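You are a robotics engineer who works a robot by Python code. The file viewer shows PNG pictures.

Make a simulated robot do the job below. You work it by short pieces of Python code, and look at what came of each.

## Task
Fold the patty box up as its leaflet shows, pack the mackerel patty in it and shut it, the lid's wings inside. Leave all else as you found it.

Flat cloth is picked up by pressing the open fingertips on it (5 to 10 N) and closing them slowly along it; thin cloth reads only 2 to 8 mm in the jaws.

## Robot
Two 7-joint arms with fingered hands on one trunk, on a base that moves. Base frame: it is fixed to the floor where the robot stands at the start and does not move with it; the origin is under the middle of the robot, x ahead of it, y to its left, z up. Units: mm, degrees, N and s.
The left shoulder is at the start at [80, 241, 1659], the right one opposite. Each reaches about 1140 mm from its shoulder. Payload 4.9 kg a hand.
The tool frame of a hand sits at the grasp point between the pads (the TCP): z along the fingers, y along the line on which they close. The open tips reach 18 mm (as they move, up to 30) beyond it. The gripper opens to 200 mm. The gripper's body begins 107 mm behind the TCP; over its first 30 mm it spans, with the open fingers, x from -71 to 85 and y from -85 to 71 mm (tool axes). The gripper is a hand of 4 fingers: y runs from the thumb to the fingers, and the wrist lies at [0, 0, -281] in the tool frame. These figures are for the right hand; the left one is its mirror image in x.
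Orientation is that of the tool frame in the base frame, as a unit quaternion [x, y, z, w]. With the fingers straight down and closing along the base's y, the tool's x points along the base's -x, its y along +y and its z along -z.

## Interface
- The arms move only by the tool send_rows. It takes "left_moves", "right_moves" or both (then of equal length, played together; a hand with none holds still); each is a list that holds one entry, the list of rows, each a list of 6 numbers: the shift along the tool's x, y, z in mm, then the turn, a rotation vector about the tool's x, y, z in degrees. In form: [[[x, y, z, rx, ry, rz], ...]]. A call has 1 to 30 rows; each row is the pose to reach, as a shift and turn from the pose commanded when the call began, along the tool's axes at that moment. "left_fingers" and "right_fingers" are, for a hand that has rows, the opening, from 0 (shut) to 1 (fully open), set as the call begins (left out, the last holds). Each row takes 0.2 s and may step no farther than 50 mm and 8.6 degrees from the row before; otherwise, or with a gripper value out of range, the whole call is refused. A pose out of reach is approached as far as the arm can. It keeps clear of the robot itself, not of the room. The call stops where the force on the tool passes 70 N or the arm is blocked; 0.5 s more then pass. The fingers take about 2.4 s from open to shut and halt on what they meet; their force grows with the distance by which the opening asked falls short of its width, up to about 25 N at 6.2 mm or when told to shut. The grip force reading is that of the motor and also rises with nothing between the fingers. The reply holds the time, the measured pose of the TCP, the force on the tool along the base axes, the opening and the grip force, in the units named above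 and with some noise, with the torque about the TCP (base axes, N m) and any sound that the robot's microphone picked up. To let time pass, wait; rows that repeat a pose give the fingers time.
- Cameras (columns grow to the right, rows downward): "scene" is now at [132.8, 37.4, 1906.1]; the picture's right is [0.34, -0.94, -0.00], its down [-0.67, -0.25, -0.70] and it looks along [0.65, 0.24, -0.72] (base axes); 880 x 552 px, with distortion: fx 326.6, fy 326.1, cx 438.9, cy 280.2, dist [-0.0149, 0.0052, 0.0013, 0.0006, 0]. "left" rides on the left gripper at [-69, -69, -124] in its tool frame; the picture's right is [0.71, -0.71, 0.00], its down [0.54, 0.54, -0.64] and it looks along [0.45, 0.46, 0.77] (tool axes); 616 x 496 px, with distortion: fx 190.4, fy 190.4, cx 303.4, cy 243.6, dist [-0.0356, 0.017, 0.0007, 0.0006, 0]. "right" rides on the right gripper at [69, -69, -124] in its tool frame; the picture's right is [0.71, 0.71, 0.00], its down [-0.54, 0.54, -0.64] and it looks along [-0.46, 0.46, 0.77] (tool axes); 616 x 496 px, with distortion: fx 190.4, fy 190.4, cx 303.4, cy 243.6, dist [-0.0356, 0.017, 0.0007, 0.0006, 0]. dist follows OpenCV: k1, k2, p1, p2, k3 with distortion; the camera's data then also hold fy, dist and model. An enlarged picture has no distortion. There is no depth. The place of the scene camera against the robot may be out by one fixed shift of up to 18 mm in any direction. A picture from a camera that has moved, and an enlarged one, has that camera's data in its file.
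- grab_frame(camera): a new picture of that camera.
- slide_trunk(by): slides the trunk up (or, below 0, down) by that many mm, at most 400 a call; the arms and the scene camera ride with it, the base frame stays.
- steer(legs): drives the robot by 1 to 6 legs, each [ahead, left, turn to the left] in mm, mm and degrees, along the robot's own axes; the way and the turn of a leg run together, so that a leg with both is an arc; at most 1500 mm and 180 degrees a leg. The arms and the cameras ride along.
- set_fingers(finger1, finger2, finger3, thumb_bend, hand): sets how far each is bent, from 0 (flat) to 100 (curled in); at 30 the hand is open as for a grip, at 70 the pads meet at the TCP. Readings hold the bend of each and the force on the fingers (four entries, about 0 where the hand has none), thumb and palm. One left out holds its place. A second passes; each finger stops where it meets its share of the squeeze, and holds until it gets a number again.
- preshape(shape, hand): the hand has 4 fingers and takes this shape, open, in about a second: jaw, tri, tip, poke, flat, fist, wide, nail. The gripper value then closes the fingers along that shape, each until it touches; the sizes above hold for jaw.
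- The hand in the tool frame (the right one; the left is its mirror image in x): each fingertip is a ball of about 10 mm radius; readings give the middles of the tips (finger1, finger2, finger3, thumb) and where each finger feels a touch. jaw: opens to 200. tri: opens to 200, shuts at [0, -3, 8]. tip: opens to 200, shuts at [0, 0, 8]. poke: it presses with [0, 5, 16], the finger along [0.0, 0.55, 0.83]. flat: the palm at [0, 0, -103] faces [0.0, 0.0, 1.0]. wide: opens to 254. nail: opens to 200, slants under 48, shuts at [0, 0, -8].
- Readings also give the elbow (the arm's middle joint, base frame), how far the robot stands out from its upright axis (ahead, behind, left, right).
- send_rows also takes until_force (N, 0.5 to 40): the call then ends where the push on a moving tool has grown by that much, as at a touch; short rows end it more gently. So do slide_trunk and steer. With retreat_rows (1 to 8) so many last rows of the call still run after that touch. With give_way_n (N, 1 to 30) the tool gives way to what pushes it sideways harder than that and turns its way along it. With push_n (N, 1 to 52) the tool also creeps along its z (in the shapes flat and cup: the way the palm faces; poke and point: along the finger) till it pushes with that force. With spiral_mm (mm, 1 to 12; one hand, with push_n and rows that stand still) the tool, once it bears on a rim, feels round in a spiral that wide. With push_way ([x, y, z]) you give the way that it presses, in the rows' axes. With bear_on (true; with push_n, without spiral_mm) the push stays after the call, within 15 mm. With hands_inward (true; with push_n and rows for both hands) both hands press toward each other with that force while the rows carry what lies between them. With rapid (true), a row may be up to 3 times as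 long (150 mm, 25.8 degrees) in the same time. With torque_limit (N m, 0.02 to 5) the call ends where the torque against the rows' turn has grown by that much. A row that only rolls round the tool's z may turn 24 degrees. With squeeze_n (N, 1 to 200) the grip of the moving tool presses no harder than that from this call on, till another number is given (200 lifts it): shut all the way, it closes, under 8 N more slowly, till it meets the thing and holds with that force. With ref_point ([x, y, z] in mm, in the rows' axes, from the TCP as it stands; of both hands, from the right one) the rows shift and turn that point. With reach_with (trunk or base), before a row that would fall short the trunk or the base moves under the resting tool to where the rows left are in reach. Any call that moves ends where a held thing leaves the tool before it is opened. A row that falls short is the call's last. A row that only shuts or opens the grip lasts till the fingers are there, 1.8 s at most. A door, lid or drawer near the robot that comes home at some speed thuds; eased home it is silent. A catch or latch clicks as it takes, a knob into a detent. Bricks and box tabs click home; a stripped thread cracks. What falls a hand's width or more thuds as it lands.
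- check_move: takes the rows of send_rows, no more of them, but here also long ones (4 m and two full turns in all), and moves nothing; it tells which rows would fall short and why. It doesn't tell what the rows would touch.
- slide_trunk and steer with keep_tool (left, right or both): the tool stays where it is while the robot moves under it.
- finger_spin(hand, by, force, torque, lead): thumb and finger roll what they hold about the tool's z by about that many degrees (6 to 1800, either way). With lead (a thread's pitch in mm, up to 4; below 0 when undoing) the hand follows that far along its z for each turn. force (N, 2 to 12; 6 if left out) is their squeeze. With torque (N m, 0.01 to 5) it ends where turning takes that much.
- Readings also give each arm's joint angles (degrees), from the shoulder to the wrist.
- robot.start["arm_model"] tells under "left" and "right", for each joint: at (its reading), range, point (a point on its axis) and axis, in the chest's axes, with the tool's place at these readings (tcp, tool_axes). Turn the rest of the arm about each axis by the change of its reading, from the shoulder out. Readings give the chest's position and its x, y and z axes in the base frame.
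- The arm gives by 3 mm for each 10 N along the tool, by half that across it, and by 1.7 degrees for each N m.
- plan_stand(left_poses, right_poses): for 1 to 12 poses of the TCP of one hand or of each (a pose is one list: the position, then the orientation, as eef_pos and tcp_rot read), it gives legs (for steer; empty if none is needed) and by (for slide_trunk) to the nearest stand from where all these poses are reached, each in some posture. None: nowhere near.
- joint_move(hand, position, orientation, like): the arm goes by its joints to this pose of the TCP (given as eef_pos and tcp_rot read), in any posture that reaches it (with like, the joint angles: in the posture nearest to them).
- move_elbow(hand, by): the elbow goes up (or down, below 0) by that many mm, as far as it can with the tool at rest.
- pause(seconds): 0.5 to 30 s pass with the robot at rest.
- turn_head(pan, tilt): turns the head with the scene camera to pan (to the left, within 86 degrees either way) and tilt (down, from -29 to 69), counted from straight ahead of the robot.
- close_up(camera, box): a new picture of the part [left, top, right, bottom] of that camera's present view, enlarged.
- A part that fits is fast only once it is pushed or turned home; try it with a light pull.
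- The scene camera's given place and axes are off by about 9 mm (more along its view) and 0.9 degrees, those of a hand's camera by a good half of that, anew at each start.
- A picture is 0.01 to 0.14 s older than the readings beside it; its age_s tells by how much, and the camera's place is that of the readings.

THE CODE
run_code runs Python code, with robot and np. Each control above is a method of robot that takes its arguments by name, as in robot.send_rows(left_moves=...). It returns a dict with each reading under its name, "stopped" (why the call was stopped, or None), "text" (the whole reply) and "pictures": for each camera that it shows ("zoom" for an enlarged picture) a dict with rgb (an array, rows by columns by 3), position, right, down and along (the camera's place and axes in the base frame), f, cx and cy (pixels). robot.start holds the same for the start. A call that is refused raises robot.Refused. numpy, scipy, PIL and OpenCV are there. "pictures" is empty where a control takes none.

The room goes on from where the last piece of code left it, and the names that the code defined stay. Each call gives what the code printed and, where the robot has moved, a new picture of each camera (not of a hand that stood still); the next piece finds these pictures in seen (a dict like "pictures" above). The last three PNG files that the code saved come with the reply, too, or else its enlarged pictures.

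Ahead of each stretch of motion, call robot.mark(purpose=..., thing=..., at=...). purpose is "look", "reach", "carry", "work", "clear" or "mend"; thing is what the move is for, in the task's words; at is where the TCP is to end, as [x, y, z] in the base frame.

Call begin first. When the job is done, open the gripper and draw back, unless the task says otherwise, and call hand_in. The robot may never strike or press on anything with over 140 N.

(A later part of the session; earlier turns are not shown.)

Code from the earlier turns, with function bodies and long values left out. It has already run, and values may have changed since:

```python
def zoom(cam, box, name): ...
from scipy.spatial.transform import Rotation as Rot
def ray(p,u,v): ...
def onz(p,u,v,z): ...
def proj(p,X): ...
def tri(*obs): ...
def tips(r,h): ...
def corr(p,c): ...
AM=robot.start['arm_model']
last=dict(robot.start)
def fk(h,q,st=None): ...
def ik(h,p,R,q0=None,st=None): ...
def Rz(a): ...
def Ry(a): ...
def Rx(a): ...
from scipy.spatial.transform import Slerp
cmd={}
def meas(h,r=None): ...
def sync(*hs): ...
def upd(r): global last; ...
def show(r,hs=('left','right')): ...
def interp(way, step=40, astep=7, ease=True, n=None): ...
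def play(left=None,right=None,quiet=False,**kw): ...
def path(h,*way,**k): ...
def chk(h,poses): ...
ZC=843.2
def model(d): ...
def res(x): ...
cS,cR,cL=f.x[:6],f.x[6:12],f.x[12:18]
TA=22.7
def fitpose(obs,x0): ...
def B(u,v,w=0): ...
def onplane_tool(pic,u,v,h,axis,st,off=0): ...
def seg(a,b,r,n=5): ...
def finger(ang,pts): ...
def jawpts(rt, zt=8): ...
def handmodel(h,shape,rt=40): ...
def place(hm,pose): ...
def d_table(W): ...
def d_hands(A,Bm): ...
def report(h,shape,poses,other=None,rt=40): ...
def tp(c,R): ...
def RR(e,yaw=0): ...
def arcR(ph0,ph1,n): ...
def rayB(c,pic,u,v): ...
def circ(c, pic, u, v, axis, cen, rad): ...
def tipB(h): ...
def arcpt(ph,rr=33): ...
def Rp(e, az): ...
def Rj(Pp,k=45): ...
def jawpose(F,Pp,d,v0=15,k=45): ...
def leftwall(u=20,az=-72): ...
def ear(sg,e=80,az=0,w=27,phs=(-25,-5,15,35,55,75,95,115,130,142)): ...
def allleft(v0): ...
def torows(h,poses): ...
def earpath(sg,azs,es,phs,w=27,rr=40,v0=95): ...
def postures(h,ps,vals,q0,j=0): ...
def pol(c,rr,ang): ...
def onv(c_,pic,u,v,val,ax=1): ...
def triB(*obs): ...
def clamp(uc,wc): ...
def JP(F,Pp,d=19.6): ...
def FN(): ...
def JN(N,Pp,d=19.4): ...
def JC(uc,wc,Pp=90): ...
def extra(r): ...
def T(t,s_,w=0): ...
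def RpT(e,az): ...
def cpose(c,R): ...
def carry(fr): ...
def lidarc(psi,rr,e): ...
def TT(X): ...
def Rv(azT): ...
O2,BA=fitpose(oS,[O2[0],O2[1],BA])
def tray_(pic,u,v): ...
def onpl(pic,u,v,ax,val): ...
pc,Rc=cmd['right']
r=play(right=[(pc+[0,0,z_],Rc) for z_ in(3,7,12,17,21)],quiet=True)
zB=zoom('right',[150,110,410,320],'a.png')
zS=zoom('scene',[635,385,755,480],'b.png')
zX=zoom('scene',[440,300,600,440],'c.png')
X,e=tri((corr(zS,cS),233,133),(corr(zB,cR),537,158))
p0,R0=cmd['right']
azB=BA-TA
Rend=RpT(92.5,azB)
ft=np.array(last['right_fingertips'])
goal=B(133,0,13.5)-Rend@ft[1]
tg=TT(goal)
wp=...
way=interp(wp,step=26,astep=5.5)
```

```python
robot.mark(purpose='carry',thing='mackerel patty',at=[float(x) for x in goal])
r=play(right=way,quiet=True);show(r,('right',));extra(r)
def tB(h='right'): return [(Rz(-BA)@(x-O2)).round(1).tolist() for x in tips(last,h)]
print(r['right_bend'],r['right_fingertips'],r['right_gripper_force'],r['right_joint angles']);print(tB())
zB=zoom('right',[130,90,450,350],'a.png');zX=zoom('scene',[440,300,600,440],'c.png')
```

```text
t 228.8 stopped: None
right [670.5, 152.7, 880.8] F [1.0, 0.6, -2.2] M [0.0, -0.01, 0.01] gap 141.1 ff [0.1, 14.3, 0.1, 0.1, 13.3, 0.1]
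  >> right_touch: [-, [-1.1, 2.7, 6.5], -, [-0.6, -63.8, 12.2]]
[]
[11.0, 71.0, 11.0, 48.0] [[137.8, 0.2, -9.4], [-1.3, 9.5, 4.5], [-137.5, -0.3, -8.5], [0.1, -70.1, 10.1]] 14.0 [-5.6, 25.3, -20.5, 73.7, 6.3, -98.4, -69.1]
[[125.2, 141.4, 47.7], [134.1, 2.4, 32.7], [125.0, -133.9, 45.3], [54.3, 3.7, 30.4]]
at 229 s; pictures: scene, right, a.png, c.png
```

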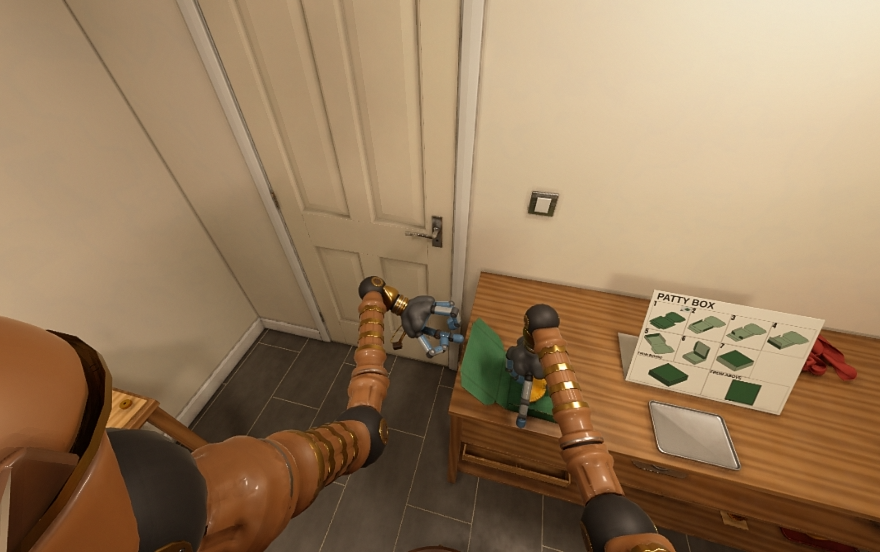

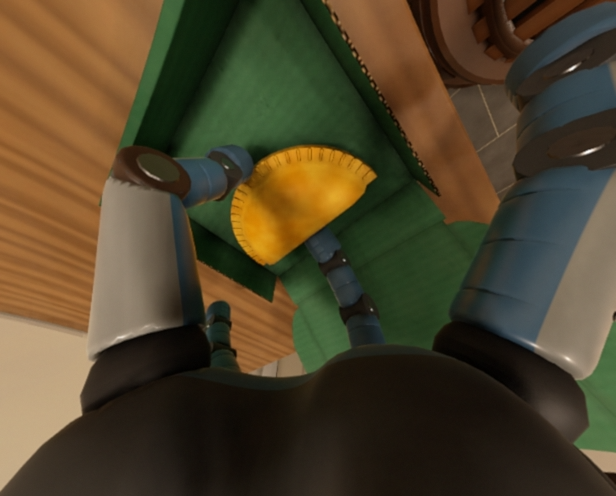

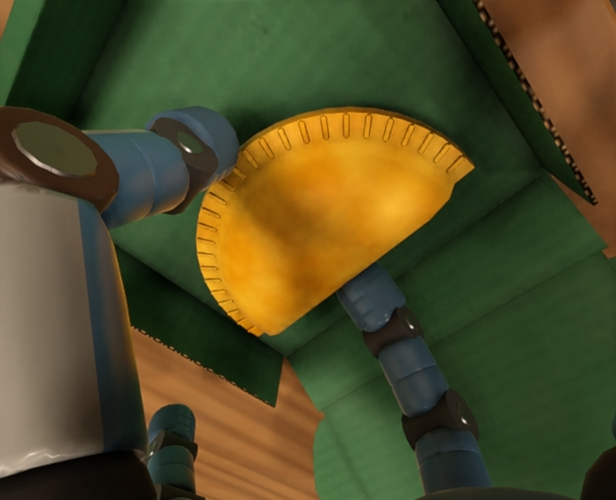

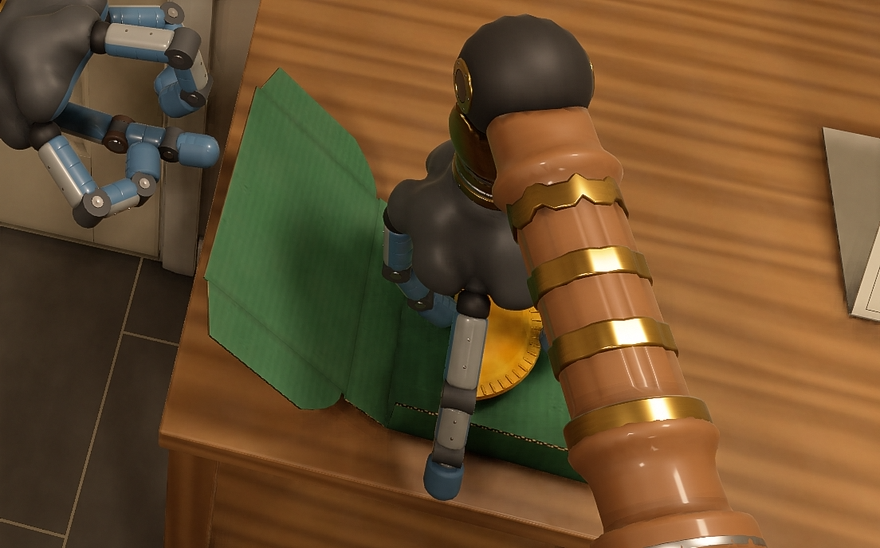

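```python
pc,Rc=cmd['right'];dv=Rz(BA)@np.array([0,-2.5,0])
way=[(pc+dv*min(1,z_/10)-[0,0,z_],Rc) for z_ in(5,10,14,17,19,20.5,22,23.5,25,26.5)]
r=play(right=way,until_force=2.5,quiet=True);show(r,('right',));extra(r);print(tB())
robot.mark(purpose='clear',thing='mackerel patty',at=[float(x) for x in meas('right')[0]+[0,0,70]])
r=upd(robot.set_fingers(hand='right',thumb_bend=40));show(r,('right',));extra(r)
print(r['right_bend'],r['right_fingertips']);print(tB())
zB=zoom('right',[130,90,450,350],'a.png');zX=zoom('scene',[440,300,600,440],'c.png')
```

```text
t 230.6 stopped: stopped in row 6 (right hand): the force on the tool changed by as much as was asked; the commanded pose now lies on the row's line, as far along as the tool got
right [672.5, 152.3, 863.3] F [-0.4, -0.3, 0.8] M [0.02, 0.04, -0.01] gap 141.1 ff [0.0, 14.6, 0.0, 0.0, 14.0, 0.0]
  >> right_touch: [-, [-0.7, 1.3, 6.2], -, [-0.7, -63.8, 12.1]]
["stopped in row 6 (right hand): the force on the tool changed by as much as was asked; the commanded pose now lies on the row's line, as far along as the tool got"]
[[124.1, 139.7, 30.1], [133.0, 0.6, 15.2], [124.0, -135.6, 28.0], [53.2, 1.9, 13.2]]
t 231.6 stopped: None
right [672.4, 152.6, 863.2] F [-0.8, 0.3, -0.8] M [-0.02, 0.0, 0.01] gap 148.9 ff [0.0, 0.0, 0.0, 0.0, 0.1, 0.1]
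[]
[11.0, 71.0, 11.0, 41.0] [[137.8, 0.2, -9.4], [-1.3, 9.5, 4.5], [-137.5, -0.3, -8.5], [0.2, -87.6, 8.6]]
[[124.4, 139.7, 30.0], [133.3, 0.6, 15.1], [124.3, -135.6, 27.9], [36.1, 2.0, 15.4]]
at 232 s; pictures: scene, right, a.png, c.png
```

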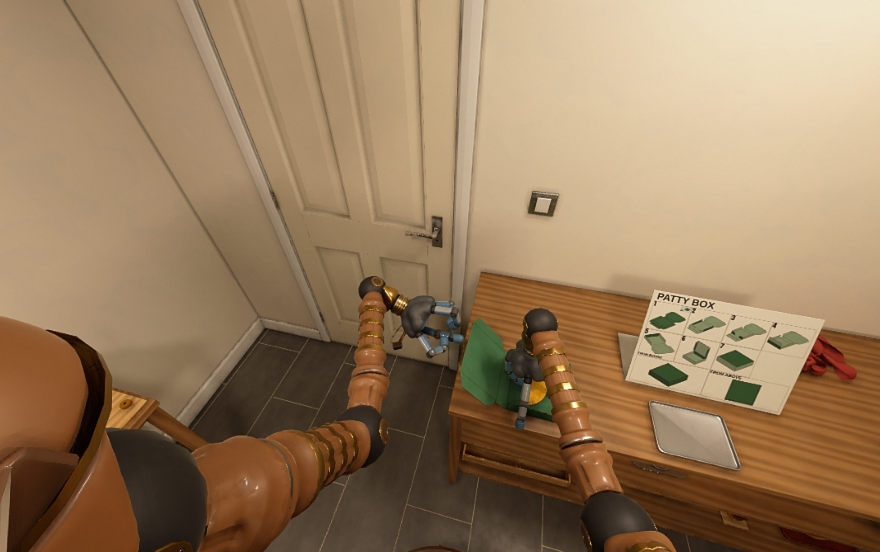

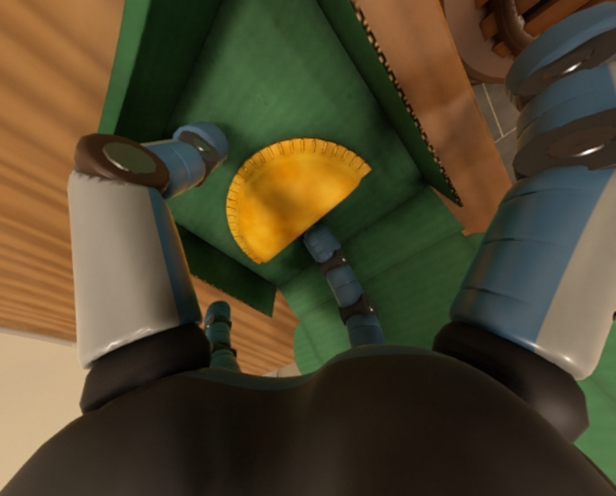

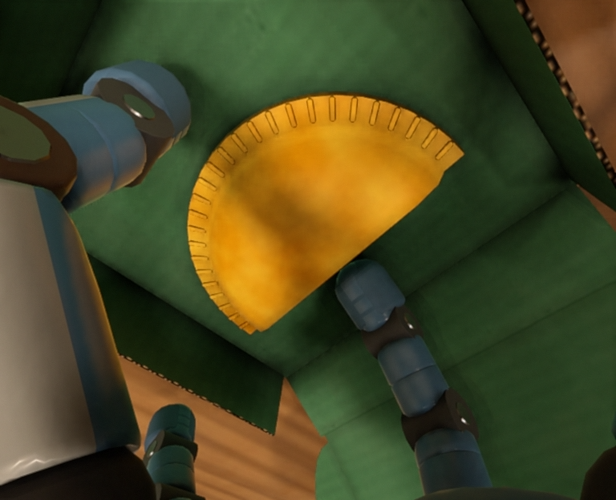

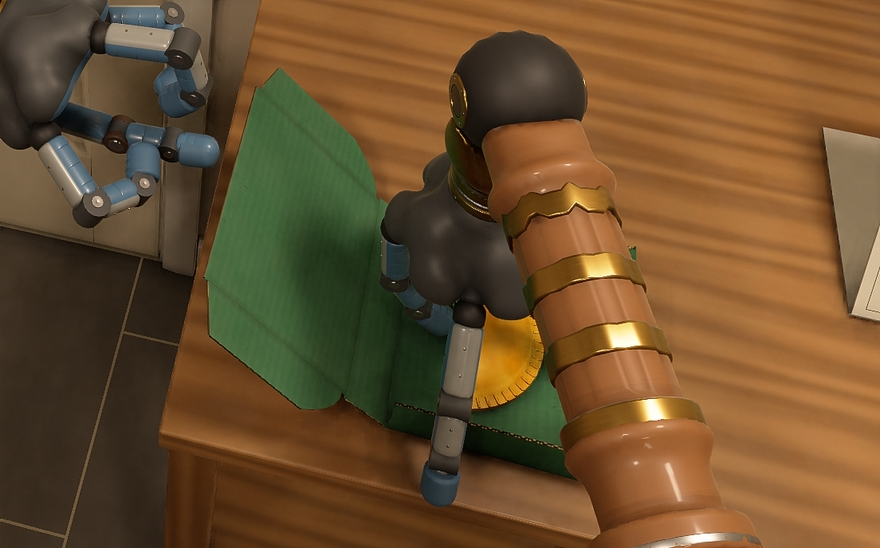

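```python
pH,RH=meas('right')
for off in(11,12): print(' th PIP',onpl(zB,42,150,0,off),'DIP',onpl(zB,135,107,0,off),' f2 DIP',onpl(zB,410,325,0,off),'PIP',onpl(zB,462,420,0,off))
print(last['right_fingertips'])
print(AM['left']['range'],AM['right']['range'])
zL=zoom('scene',[385,285,475,370],'a.png')
zR=zoom('right',[40,60,280,260],'b.png')
```

```text
th PIP [ 11.  -92.1 -52.1] DIP [ 11.  -90.6 -13.4]  f2 DIP [ 11.   34.4 -10. ] PIP [ 11.   58.8 -45.9]
 th PIP [ 12.  -91.7 -53.4] DIP [ 12.  -90.2 -15.3]  f2 DIP [ 12.   32.6 -12. ] PIP [ 12.   56.6 -47.2]
[[137.8, 0.2, -9.4], [-1.3, 9.5, 4.5], [-137.5, -0.3, -8.5], [0.2, -87.6, 8.6]]
[[-107.0, 107.0], [-66.0, 124.0], [-147.0, 147.0], [2.0, 147.0], [-164.0, 164.0], [-115.0, 115.0], [-172.0, 172.0]] [[-107.0, 107.0], [-66.0, 124.0], [-147.0, 147.0], [2.0, 147.0], [-164.0, 164.0], [-115.0, 115.0], [-172.0, 172.0]]
at 232 s; pictures: a.png, b.png
```

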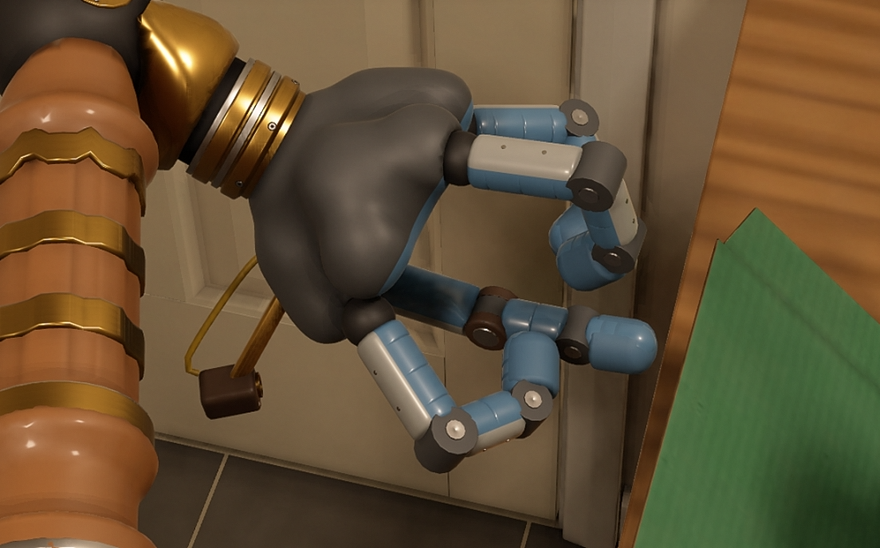

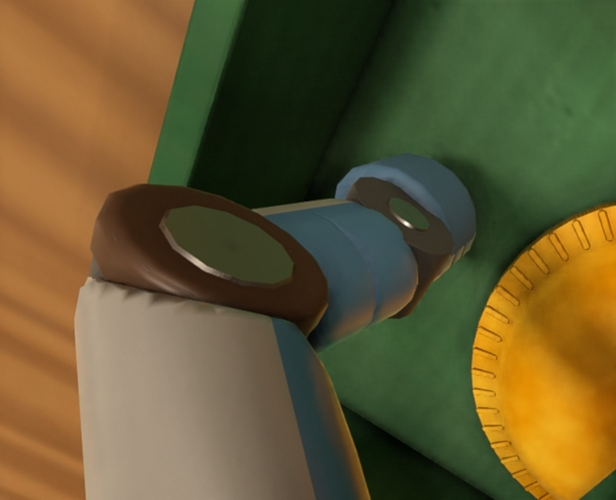

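```python
def K(Bk): return np.array([165+44.5*np.cos(np.radians(Bk)),44.5*np.sin(np.radians(Bk))])
def LP(A,Bk,rho,n,v=0):
    a=np.radians(A);q=K(Bk)+rho*np.array([np.cos(a),np.sin(a)])+n*np.array([-np.sin(a),np.cos(a)]);return B(q[0],v,q[1])
def BB(X): return (Rz(-BA)@(X-O2)).round(1)
sync('left','right')
print('left now',BB(cmd['left'][0]),'table edge u',BB(T(130,0,0)))
AF,BF,RG=90,73,109
# right
p0,R0=cmd['right']
for sgn in(45,-45):
    Rab=Rp(2,0)@Rz(sgn);print(sgn,'camera',(Rz(-BA)@Rab@[69,-69,-124]).round(0))
Rab=[Rp(2,0)@Rz(s_) for s_ in(45,-45) if (Rz(-BA)@Rp(2,0)@Rz(s_)@[69,-69,-124])[1]>50][0]
pab=LP(AF,BF,RG,0.9+19.3);print('abut',BB(pab))
wayR=interp([(p0,R0),(p0+[0,0,55],R0),(B(118,0,135),Slerp([0,1],Rot.from_matrix([R0,Rab]))(0.45).as_matrix()),(pab,Rab)],step=30,astep=7.5)
print(len(wayR));chk('right',wayR)
q=None
for p,R in wayR[::3]+[wayR[-1]]:
    q,e=ik('right',p,R,q);print(q.round(0),round(e,1))
# left
st=[(44,41,165,-20,24),(44,41,135,-13,24),(60,53,125,-11,24),(75,63,116,-11,23),(AF,BF,RG,-11,22),(AF,BF,RG,17,21),(105,80,RG,17,36),(130,85,RG,17,61),(150,89,RG,17,81),(168,92,RG,17,99),(180,92,RG,17,111)]
q=None
for A,Bk,rho,n,P in st:
    p,R=cpose(LP(A,Bk,rho,n),Rp(P,180));q,e=ik('left',p,R,q);print(A,BB(p),q.round(0),round(e,1),fk('left',q)[2][3].round(0))
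wayL=path('left',*[cpose(LP(A,Bk,rho,n),Rp(P,180)) for A,Bk,rho,n,P in st],step=40,astep=8);print(len(wayL));chk('left',wayL)
```

```text
left now [343.3  -9.8 154. ] table edge u [331.9  14.    0. ]
45 camera [-124.   98.    4.]
-45 camera [-127.   -0.  -93.]
abut [157.8  -0.  151.6]
17
every row is in reach
right fingertips at the last pose, as now bent (base frame): [[572.0, 146.0, 1093.0], [667.0, 193.0, 1001.0], [758.0, 208.0, 899.0], [602.0, 169.0, 934.0]]
[ -6.  26. -20.  71.   6. -97. -69.] 0.0
[  -4.   27.  -16.   77.   15. -104.  -69.] 0.0
[  -2.   29.   -6.   74.   31. -107.  -67.] 0.0
[  -2.   29.    2.   67.   46. -107.  -64.] 0.0
[  -2.   29.   10.   58.   59. -105.  -63.] 0.0
[  -4.   28.   18.   48.   73. -103.  -63.] 0.0
[  -5.   28.   19.   46.   75. -102.  -63.] 0.0
44 [338.5   0.  132.7] [  -3.   22.   32.   70.   52. -110. -101.] 0.0 [ 201.  320. 1139.]
44 [312.    0.  116.9] [  -6.   21.   32.   68.   53. -106. -101.] 0.0 [ 199.  312. 1136.]
60 [271.1   0.  141.5] [ -10.   20.   31.   74.   55. -104.  -95.] 0.0 [ 193.  295. 1132.]
75 [233.2   0.  152. ] [ -14.   19.   31.   75.   57. -102.  -93.] 0.0 [ 191.  283. 1130.]
90 [196.4  -0.  154.6] [-17.  19.  30.  75.  59. -98. -91.] 0.0 [ 190.  273. 1129.]
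90 [168.5   0.  154.4] [-19.  19.  30.  75.  60. -95. -91.] 0.0 [ 191.  266. 1129.]
105 [134.6   0.  149.4] [-23.  20.  25.  82.  46. -94. -81.] 0.0 [ 196.  250. 1131.]
130 [ 89.7  -0.  123.9] [-28.  24.  15.  81.  21. -95. -69.] 0.0 [ 229.  222. 1149.]
150 [64.1  0.  92.2] [-31.  31.   7.  70.   4. -96. -61.] 0.0 [ 270.  194. 1178.]
168 [52.  -0.  58.4] [-33.  41.   0.  48.  -7. -94. -53.] 0.0 [ 320.  161. 1228.]
180 [51.6 -0.  34.9] [-36.  57.  -3.  11. -13. -82. -45.] 2.9 [ 385.  118. 1333.]
18
left hand would fall short: row 6, 7, 8, 9, 10, 11, 12, 13, 14, 15, 16, 17, 18 (row 6: the arm would meet the other arm; short by 15.0 mm and 0.0 degrees; the last pose is in reach with the trunk moved by -200.0 mm; with reach_with the robot looks for a place from which the rows are in reach)
left fingertips at the last pose, as now bent (base frame): [[672.0, 59.0, 914.0], [714.0, 41.0, 902.0], [736.0, 83.0, 914.0], [697.0, 87.0, 871.0]]
at 232 s; pictures: scene
```

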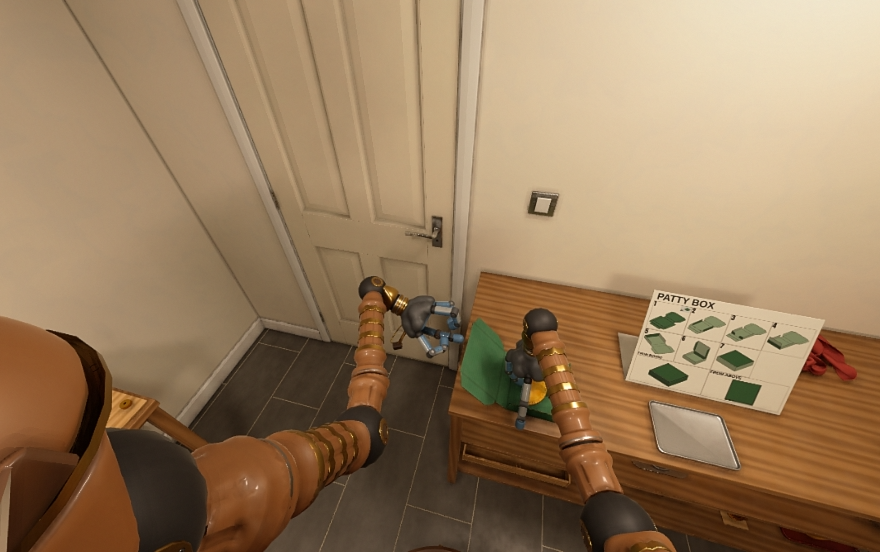

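```python
for dz in(-60,-100,-140):
    s2=dict(last);s2['chest position']=list(np.array(last['chest position'])+[0,0,dz]);print('dz',dz)
    q=np.array(last['left_joint angles'])
    for A,Bk,rho,n,P in [st[i] for i in(0,1,4,5,7,9,10)]:
        p,R=cpose(LP(A,Bk,rho,n),Rp(P,180));q,e=ik('left',p,R,q,s2);print('  ',A,q.round(0),round(e,1),fk('left',q,s2)[2][3].round(0))
    q=None
    for p,R in wayR[::8]+[wayR[-1]]:
        q,e=ik('right',p,R,q,s2);print('   R',q.round(0),round(e,1))
wl=path('left',*[cpose(LP(A,Bk,rho,n),Rp(P,180)) for A,Bk,rho,n,P in st[:6]],step=20,astep=8)
wr=wayR+[wayR[-1]]*len(wl);wl=[cmd['left']]*len(wayR)+wl;print(len(wl))
r=robot.check_move(left_moves=[torows('left',wl[:30])],right_moves=[torows('right',wr[:30])]);print(r['text'][:900])
```

```text
dz -60
   44 [  -5.   22.   33.   79.   55. -114.  -93.] 0.0 [ 202.  315. 1078.]
   44 [  -7.   21.   32.   78.   55. -110.  -93.] 0.0 [ 198.  306. 1075.]
   90 [ -18.   19.   30.   84.   60. -102.  -84.] 0.0 [ 192.  270. 1070.]
   90 [-20.  19.  30.  83.  61. -99. -83.] 0.0 [ 193.  263. 1069.]
   130 [ -27.   26.   14.   87.   22. -102.  -66.] 0.0 [ 241.  222. 1096.]
   168 [ -32.   40.   -3.   58.   -5. -103.  -53.] 0.0 [ 319.  168. 1165.]
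   180 [-34.  49.  -7.  37. -11. -99. -48.] 0.0 [ 354.  139. 1215.]
   R [  -5.   27.  -20.   79.    7. -105.  -69.] 0.0
   R [  -2.   30.    1.   77.   42. -114.  -60.] 0.0
   R [  -7.   25.   19.   60.   78. -103.  -52.] 0.0
   R [  -7.   25.   19.   60.   78. -103.  -52.] 0.0
dz -100
   44 [  -2.   22.   28.   83.   59. -115.  -87.] 0.0 [ 200.  322. 1039.]
   44 [  -5.   21.   27.   83.   59. -112.  -87.] 0.0 [ 195.  312. 1035.]
   90 [ -14.   20.   25.   88.   62. -103.  -78.] 0.0 [ 194.  278. 1031.]
   90 [ -16.   19.   24.   87.   63. -100.  -77.] 0.0 [ 194.  271. 1030.]
   130 [ -23.   28.    8.   90.   25. -105.  -62.] 0.0 [ 252.  234. 1062.]
   168 [ -28.   41.   -9.   62.   -1. -108.  -51.] 0.0 [ 326.  181. 1129.]
   180 [ -31.   48.  -13.   45.   -6. -106.  -48.] 0.0 [ 354.  153. 1168.]
   R [  -5.   28.  -20.   83.    7. -110.  -69.] 0.0
   R [   4.   32.   -8.   80.   49. -115.  -54.] 0.0
   R [  -1.   23.    8.   67.   85. -101.  -45.] 0.0
   R [  -1.   23.    8.   67.   85. -101.  -45.] 0.0
dz -140
   44 [   3.   22.   20.   88.   64. -115.  -80.] 0.0 [ 197.  336. 1000.]
   44 [   1.   21.   19.   87.   63. -112.  -81.] 0.0 [192. 326. 995.]
   90 [  -8.   20.   16.   92.   65. -102.  -72.] 0.0 [196. 294. 993.]
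   90 [-10.  20.  15.  92.  66. -99. -72.] 0.0 [196. 286. 992.]
   130 [ -16.   29.   -1.   92.   29. -108.  -56.] 0.0 [ 266.  255. 1030.]
   168 [ -23.   43.  -18.   66.    6. -113.  -48.] 0.0 [ 339.  202. 1098.]
   180 [ -27.   49.  -22.   51.    1. -112.  -46.] 0.0 [ 362.  172. 1132.]
   R [  -5.   29.  -20.   86.    8. -115.  -68.] 0.0
   R [  10.   34.  -18.   83.   56. -115.  -47.] 0.0
   R [  7.  23.  -3.  73.  90. -98. -39.] 0.0
   R [  7.  23.  -3.  73.  90. -98. -39.] 0.0
29
every row is in reach
left fingertips at the last pose, as now bent (base frame): [[613.0, 214.0, 1012.0], [650.0, 214.0, 1044.0], [678.0, 238.0, 1012.0], [660.0, 186.0, 994.0]]
right fingertips at the last pose, as now bent (base frame): [[572.0, 146.0, 1093.0], [667.0, 193.0, 1001.0], [758.0, 208.0, 899.0], [602.0, 169.0, 934.0]]
at 232 s; pictures: scene
```

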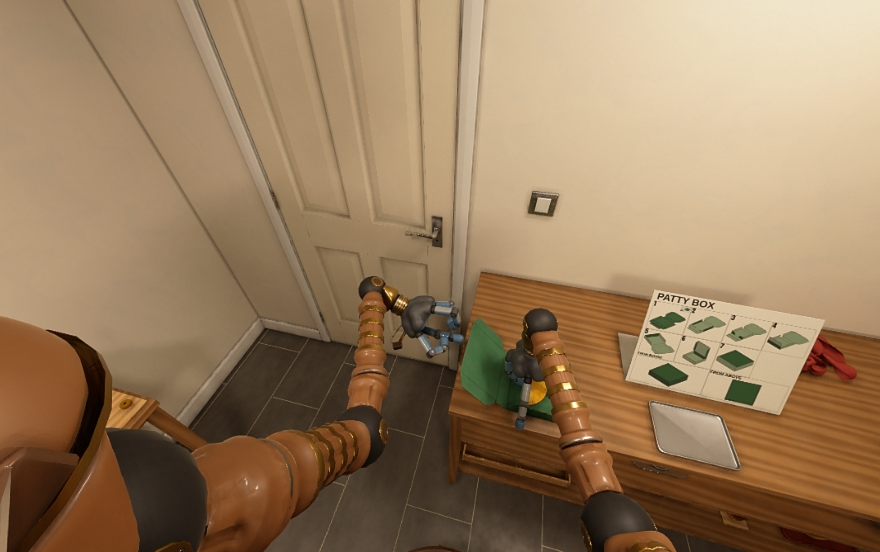

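```python
robot.mark(purpose='reach',thing="the lid's wings",at=[float(x) for x in pab])
r=upd(robot.set_fingers(hand='left',finger1=30,finger3=30,thumb_bend=39))
p0,R0=cmd['right']
r=play(right=[(p0+[0,0,z_],R0) for z_ in(12,34,58)],quiet=True);show(r);extra(r)
print(r['left_bend'],r['left_fingertips'])
assert not r['stopped']
wayR=interp([cmd['right'],(B(118,0,135),Slerp([0,1],Rot.from_matrix([R0,Rab]))(0.45).as_matrix()),(pab,Rab)],step=30,astep=7.5)
wl=interp([cmd['left']]+[cpose(LP(A,Bk,rho,n),Rp(P,180)) for A,Bk,rho,n,P in[(44,41,165,-22,24),(44,41,135,-19,24)]],n=len(wayR))
r=play(left=wl,right=wayR,right_fingers=0.175,quiet=True);show(r);extra(r)
print(r['left_bend'],r['left_fingertips'],r['left_joint angles']);print(r['right_bend'],r['right_fingertips'],r['right_joint angles'])
print('L',tB('left'));print('R',tB('right'))
zX=zoom('scene',[400,280,600,440],'c.png')
```

```text
t 234.6 stopped: None
left [606.9, 359.0, 997.4] F [0.6, -0.3, 0.2] M [0.02, -0.01, 0.02] gap 90.4 ff [0.0, 0.0, 0.0, 0.1, 0.1, 0.0]
right [671.5, 151.3, 921.8] F [0.0, 0.2, 0.5] M [-0.01, 0.0, -0.01] gap 148.5 ff [0.1, 0.0, 0.0, 0.0, 0.1, 0.0]
[]
[53.0, 75.0, 53.0, 41.0] [[-57.6, 0.5, -3.3], [0.3, 34.0, -37.9], [57.1, 0.0, -4.1], [0.3, -87.5, 7.5]]
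t 238.8 stopped: None
left [606.8, 330.6, 956.8] F [0.4, 1.0, 0.9] M [0.01, 0.0, 0.05] gap 125.2 ff [0.0, 0.0, 0.0, 0.1, 0.0, 0.0]
right [661.1, 185.3, 995.9] F [0.0, -0.2, -0.4] M [0.01, -0.01, -0.04] gap 44.4 ff [0.0, 0.1, 0.0, 0.0, 0.1, 0.0]
[]
[30.0, 75.0, 30.0, 40.0] [[-110.2, -0.1, 8.2], [0.3, 34.0, -37.9], [109.9, -0.9, 7.3], [0.3, -87.5, 7.5]] [-5.5, 20.8, 31.2, 69.1, 53.4, -106.4, -101.3]
[61.0, 61.0, 61.0, 61.0] [[32.1, -0.5, 7.1], [-0.2, 32.0, 7.5], [-31.7, 0.2, 7.8], [-0.1, -32.4, 7.7]] [-4.7, 27.6, 18.4, 47.4, 75.6, -102.6, -62.3]
L [[306.5, 111.1, 109.5], [334.6, 0.8, 160.0], [307.2, -109.0, 110.5], [342.3, 0.0, 30.6]]
R [[166.3, 24.1, 174.7], [166.9, -21.7, 175.0], [165.7, -21.6, 130.2], [165.4, 23.8, 129.4]]
at 239 s; pictures: scene, right, left, c.png
```

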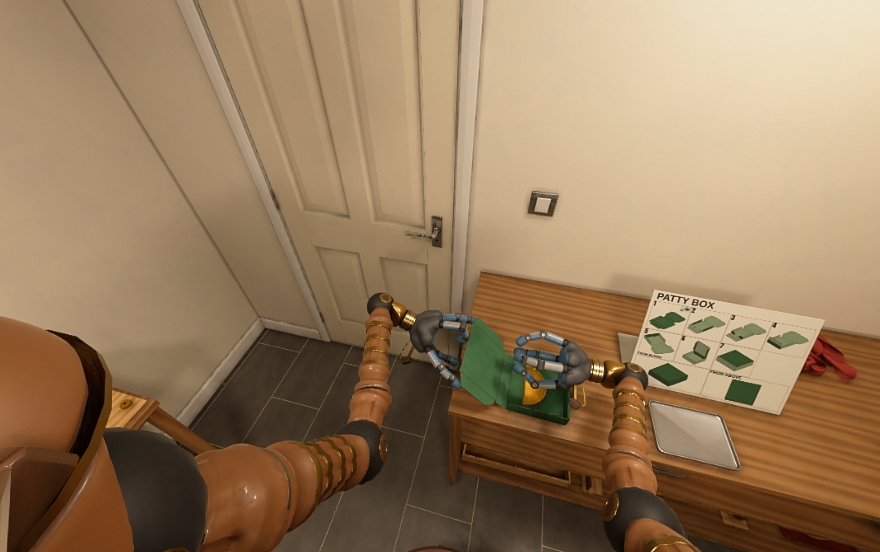

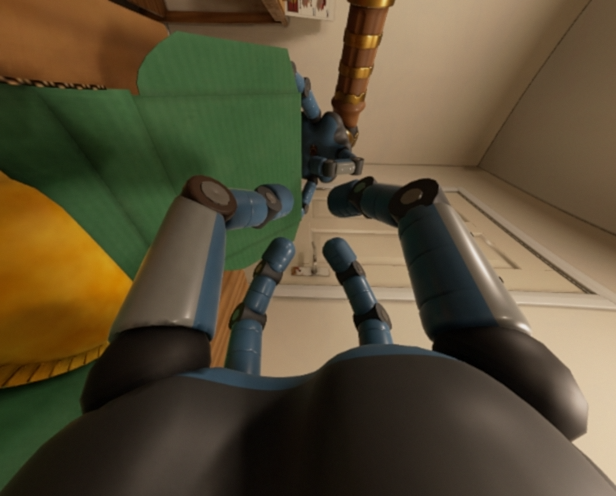

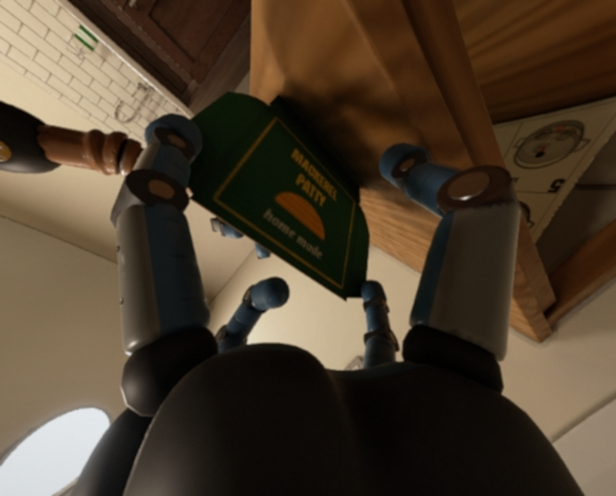

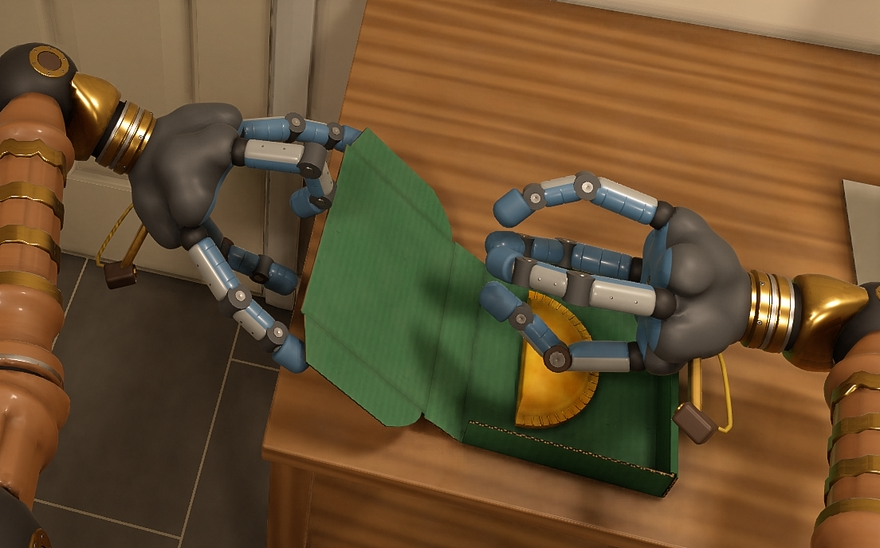

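```python
wp=[cpose(LP(A,Bk,rho,n),Rp(P,180)) for A,Bk,rho,n,P in[(48,44,130,-11,24),(60,53,123,-11,24),(75,63,115,-11,23),(AF,BF,RG,-11,22)]]
wl=path('left',*wp,step=14,astep=5);print(len(wl))
robot.mark(purpose='work',thing="the lid's wings",at=[float(x) for x in wp[-1][0]])
r=play(left=wl,quiet=True);show(r);extra(r)
print(r['left_bend'],r['left_fingertips'],r['left_joint angles'])
print('L',tB('left'));print('R',tB('right'))
zX=zoom('scene',[430,290,590,435],'c.png')
```

```text
11
t 241.5 stopped: None
left [648.3, 216.9, 999.5] F [0.1, 1.6, 0.4] M [0.02, 0.01, 0.04] gap 125.2 ff [1.0, 0.0, 1.1, 0.0, 0.1, 0.0]
right [662.7, 185.3, 996.1] F [0.4, -1.9, -0.4] M [0.02, -0.03, -0.02] gap 44.4 ff [0.9, 0.2, 0.4, 0.0, 0.0, 0.0]
  >> left_touch: [[-113.9, 3.4, 16.0], -, [114.7, 4.9, 16.1], -]
  >> right_touch: [[29.8, 6.5, 19.2], -, [-30.5, 6.3, 20.0], -]
[]
[30.0, 75.0, 30.0, 40.0] [[-110.2, -0.1, 8.2], [0.3, 34.0, -37.9], [109.9, -0.9, 7.3], [0.3, -87.5, 7.5]] [-16.7, 18.1, 28.5, 77.2, 59.3, -97.7, -90.1]
L [[185.2, 112.1, 152.8], [214.8, 1.7, 202.2], [186.1, -108.0, 153.0], [219.0, 1.4, 72.5]]
R [[165.7, 22.6, 175.0], [166.3, -23.2, 175.2], [165.2, -23.1, 130.5], [164.9, 22.3, 129.6]]
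at 241 s; pictures: scene, left, c.png
```

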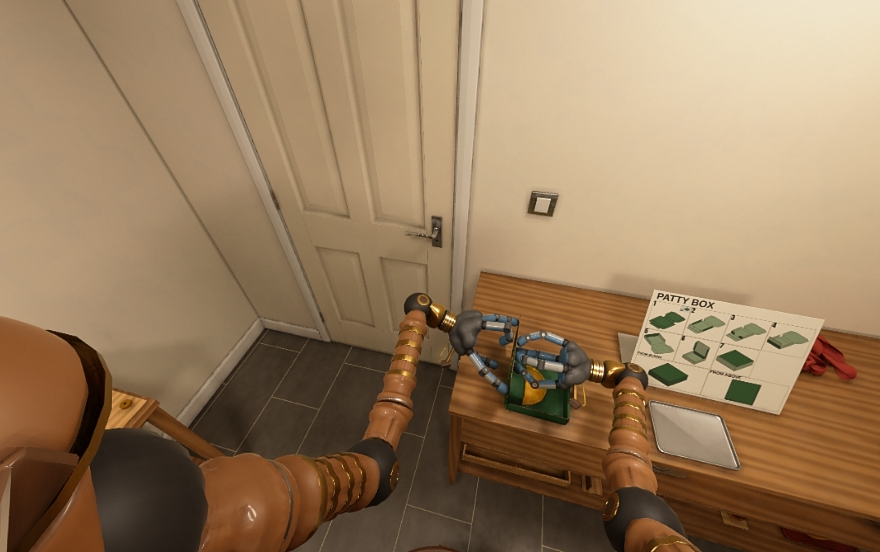

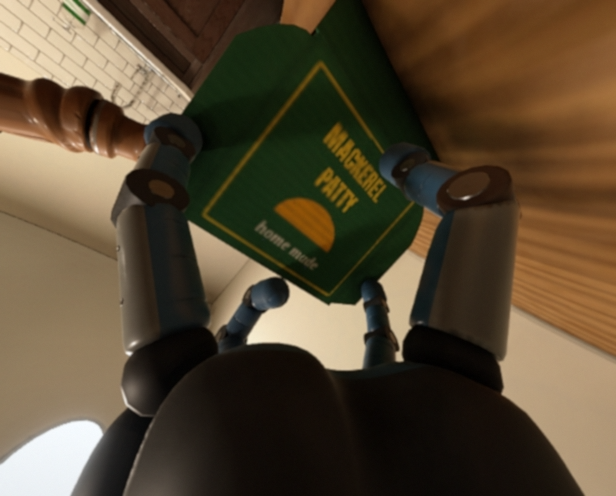

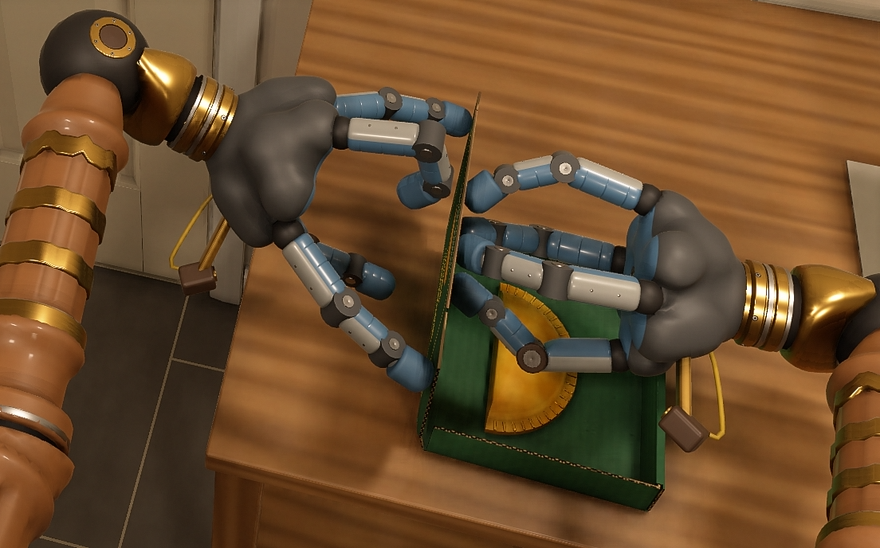

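```python
goalL=cpose(LP(AF,BF,RG,19,-1.5),Rp(21,180))
wl=path('left',goalL,step=4.5,astep=5);print(len(wl))
robot.mark(purpose='work',thing="the lid's wings",at=[float(x) for x in goalL[0]])
r=play(left=wl,until_force=16,quiet=True);show(r);extra(r)
print(r['left_bend'],r['left_fingertips'],r['left_joint angles'])
print('L',tB('left'));print('R',tB('right'))
zX=zoom('scene',[470,300,580,425],'c.png');zR=zoom('right',[100,0,560,370],'b.png')
```

```text
8
t 243.6 stopped: None
left [659.4, 193.2, 998.2] F [-2.8, 7.2, 0.9] M [-0.01, -0.04, 0.01] gap 128.5 ff [3.6, 0.9, 3.4, 0.0, 0.0, 0.0]
right [663.6, 181.1, 996.5] F [3.6, -7.9, 0.9] M [0.02, 0.05, -0.05] gap 44.6 ff [1.0, 4.3, 1.4, 0.1, 2.2, 0.0]
  >> left_touch: [[-107.9, 3.3, 10.2], [-0.2, 39.0, -26.7], [107.1, 5.3, 10.5], -]
  >> right_touch: [[29.7, -2.1, 19.5], [-3.2, 28.6, 18.9], [-30.4, -2.6, 18.6], [-3.3, -32.5, 18.9]]
[]
[27.0, 75.0, 28.0, 40.0] [[-113.9, -0.3, 6.1], [0.3, 34.0, -37.9], [114.1, 2.0, 5.0], [0.3, -87.5, 7.5]] [-18.4, 18.5, 27.8, 75.7, 60.4, -94.9, -89.7]
L [[160.8, 113.7, 152.6], [189.6, -0.5, 200.4], [161.4, -114.3, 155.0], [191.2, -0.4, 70.7]]
R [[161.5, 23.2, 175.4], [162.1, -22.5, 175.5], [160.9, -22.4, 130.8], [161.1, 22.4, 131.8]]
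at 244 s; pictures: scene, left, c.png, b.png
```

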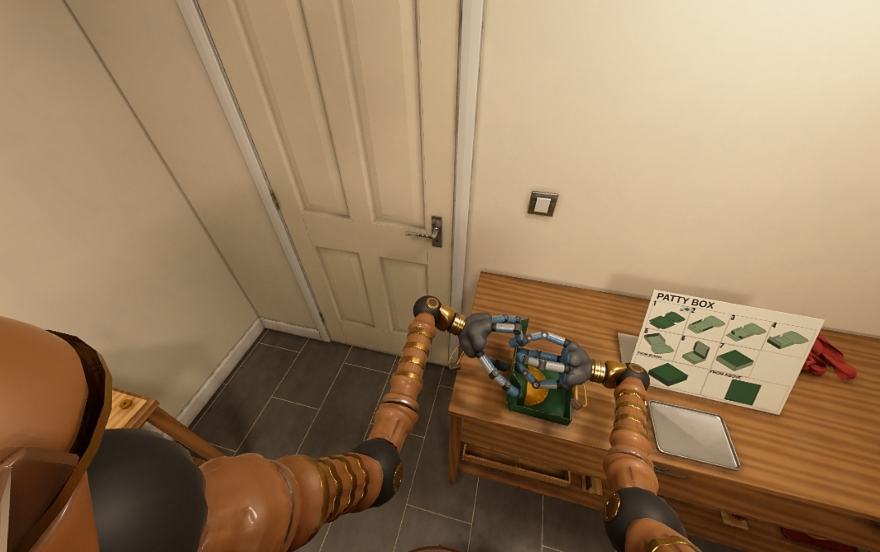

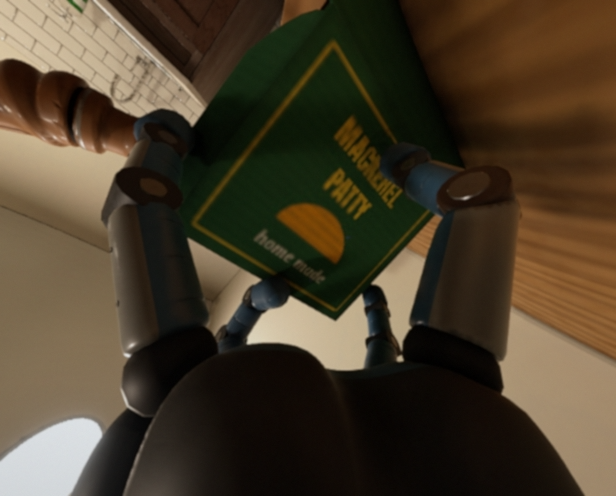

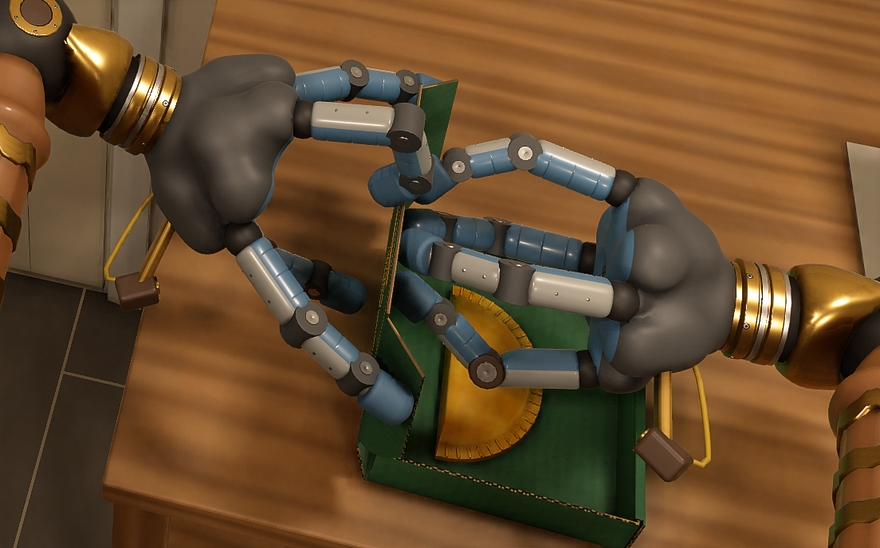

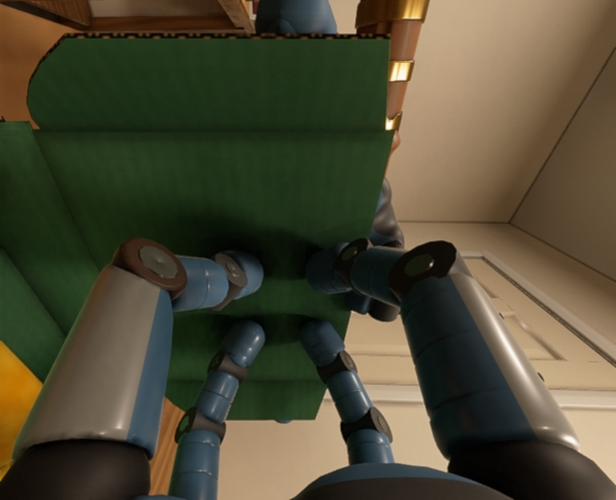

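```python
r=upd(robot.set_fingers(hand='left',finger1=37,finger3=37));show(r);extra(r)
print(r['left_bend'],r['left_fingertips'],r['left_gripper_force'])
print('L',tB('left'));print('R',tB('right'))
zX=zoom('scene',[485,305,555,415],'c.png');zR=zoom('right',[100,0,560,370],'b.png');zL=zoom('left',[120,0,480,340],'a.png')
```

```text
t 244.9 stopped: None
left [660.0, 191.4, 997.8] F [-0.1, 3.6, 0.8] M [0.08, -0.09, -0.05] gap 127.7 ff [3.3, 0.0, 3.3, 0.0, 0.0, 0.1]
right [662.3, 184.5, 995.7] F [1.3, -3.4, 0.3] M [-0.09, 0.02, 0.05] gap 42.5 ff [0.0, 0.0, 0.0, 0.1, 3.9, 0.1]
  >> left_touch: [[-107.6, 1.0, 10.2], -, [104.7, 2.0, 10.1], -]
  >> right_touch: [-, -, -, [3.2, -26.2, 16.0]]
[]
[27.0, 75.0, 29.0, 39.0] [[-114.0, -1.3, 5.3], [0.3, 34.0, -37.9], [111.9, 0.2, 4.7], [0.3, -87.5, 7.5]] 3.1
L [[160.6, 113.9, 151.2], [187.7, -0.4, 200.0], [159.9, -112.0, 153.4], [189.3, -0.7, 70.3]]
R [[161.7, 16.1, 168.0], [161.8, -16.0, 168.0], [161.2, -15.5, 137.0], [161.8, 17.7, 134.5]]
at 245 s; pictures: scene, c.png, b.png, a.png
```

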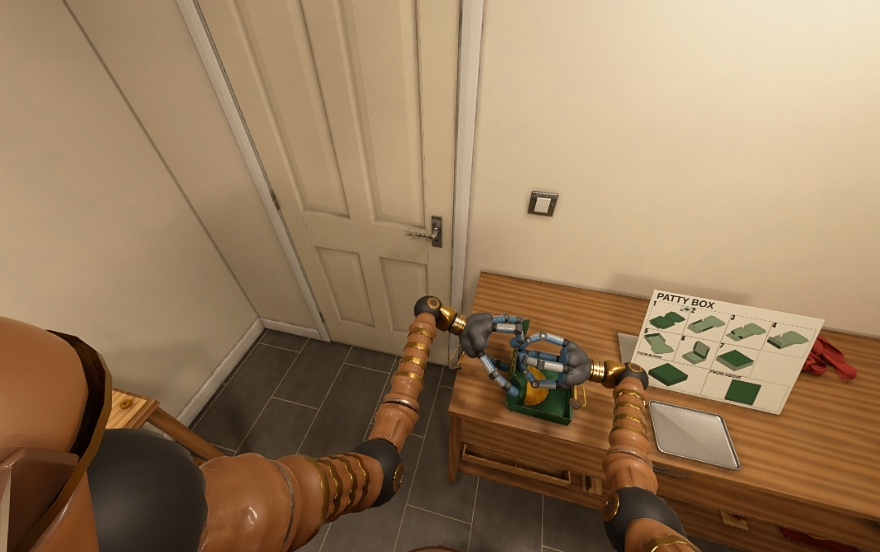

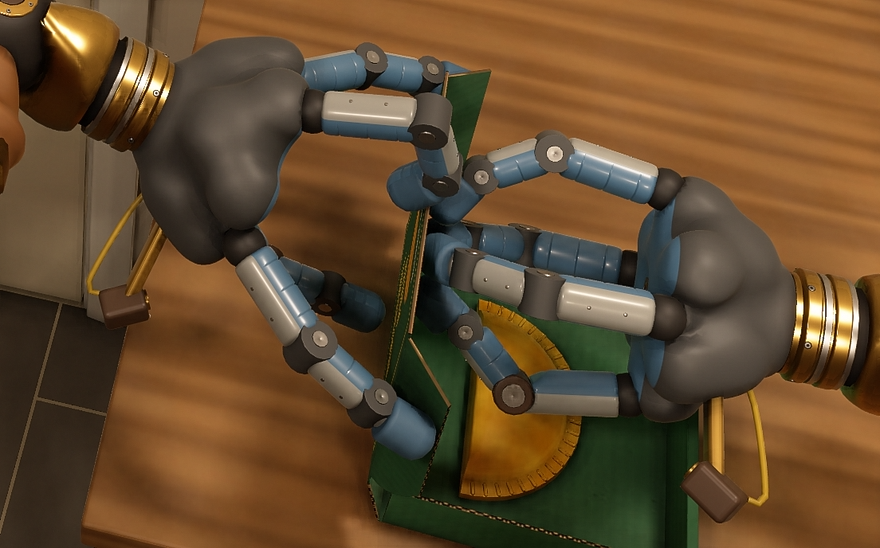

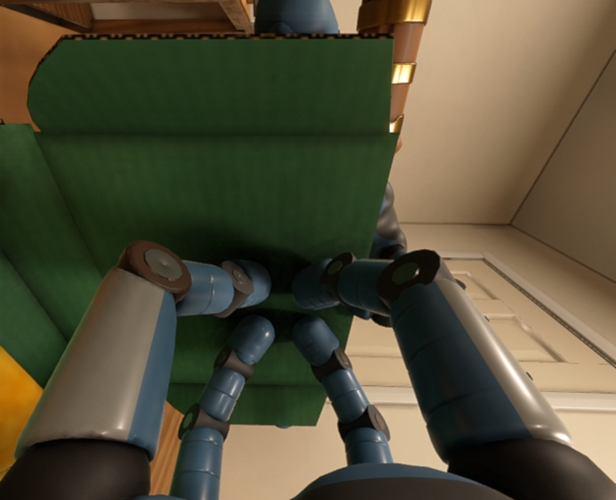

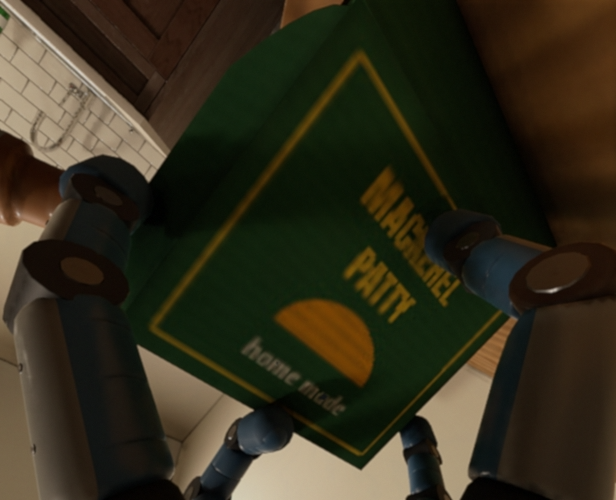

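```python
sync('left');p0,R0=cmd['left'];du=Rz(BA)@np.array([-1,0,0])
r=play(left=[(p0+1.2*du,R0),(p0+2.5*du,R0)],squeeze_n=200,quiet=True);show(r,('left',));print(r['left_bend'],r['left_fingertips'])
r=upd(robot.set_fingers(hand='left',finger1=37,finger3=37));show(r);extra(r)
print(r['left_bend'],r['left_fingertips'],r['left_gripper_force'])
print('L',tB('left'));print('R',tB('right'))
zX=zoom('scene',[485,305,555,415],'c.png');zR=zoom('right',[100,0,560,370],'b.png');zL=zoom('left',[120,0,480,340],'a.png')
```

```text
t 245.8 stopped: None
left [660.1, 191.3, 998.0] F [-3.0, 7.2, 2.8] M [-0.04, -0.08, -0.02] gap 127.2 ff [3.4, 2.2, 3.1, 0.0, 0.1, 0.1]
  >> left_touch: [[-107.9, -0.2, 9.6], [-0.1, 37.1, -27.7], [104.7, 1.6, 9.8], -]
  >> right_touch: [[30.0, 5.6, 18.5], [4.3, 30.1, 19.0], -, [4.0, -36.2, 19.7]]
[27.0, 75.0, 30.0, 39.0] [[-113.7, -1.6, 4.2], [-0.1, 34.9, -38.5], [111.6, -1.5, 6.2], [0.3, -87.5, 7.5]]
t 246.7 stopped: None
left [660.3, 190.9, 997.9] F [-2.5, 6.3, 0.4] M [-0.15, -0.14, -0.01] gap 124.4 ff [3.6, 5.0, 3.5, 0.0, 0.0, 0.0]
right [663.3, 181.9, 997.0] F [1.7, -6.1, 0.5] M [0.15, 0.05, 0.04] gap 44.3 ff [3.5, 2.8, 0.1, 0.0, 0.0, 0.0]
  >> left_touch: [[-103.6, 0.8, 9.3], [-0.1, 37.1, -28.5], [99.4, 2.4, 9.8], -]
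  >> right_touch: [[31.0, 4.4, 19.6], [2.1, 31.1, 21.0], -, -]
[]
[30.0, 76.0, 31.0, 40.0] [[-108.6, -1.1, 5.8], [-0.4, 33.8, -39.9], [107.1, -0.1, 7.2], [0.3, -87.5, 7.5]] 5.7
L [[159.1, 108.4, 151.3], [189.3, 0.3, 200.5], [157.4, -107.3, 152.3], [188.3, -0.7, 70.3]]
R [[164.1, 23.1, 177.4], [162.5, -22.6, 176.2], [161.8, -22.6, 130.3], [163.7, 23.3, 130.2]]
at 247 s; pictures: scene, left, c.png, b.png, a.png
```

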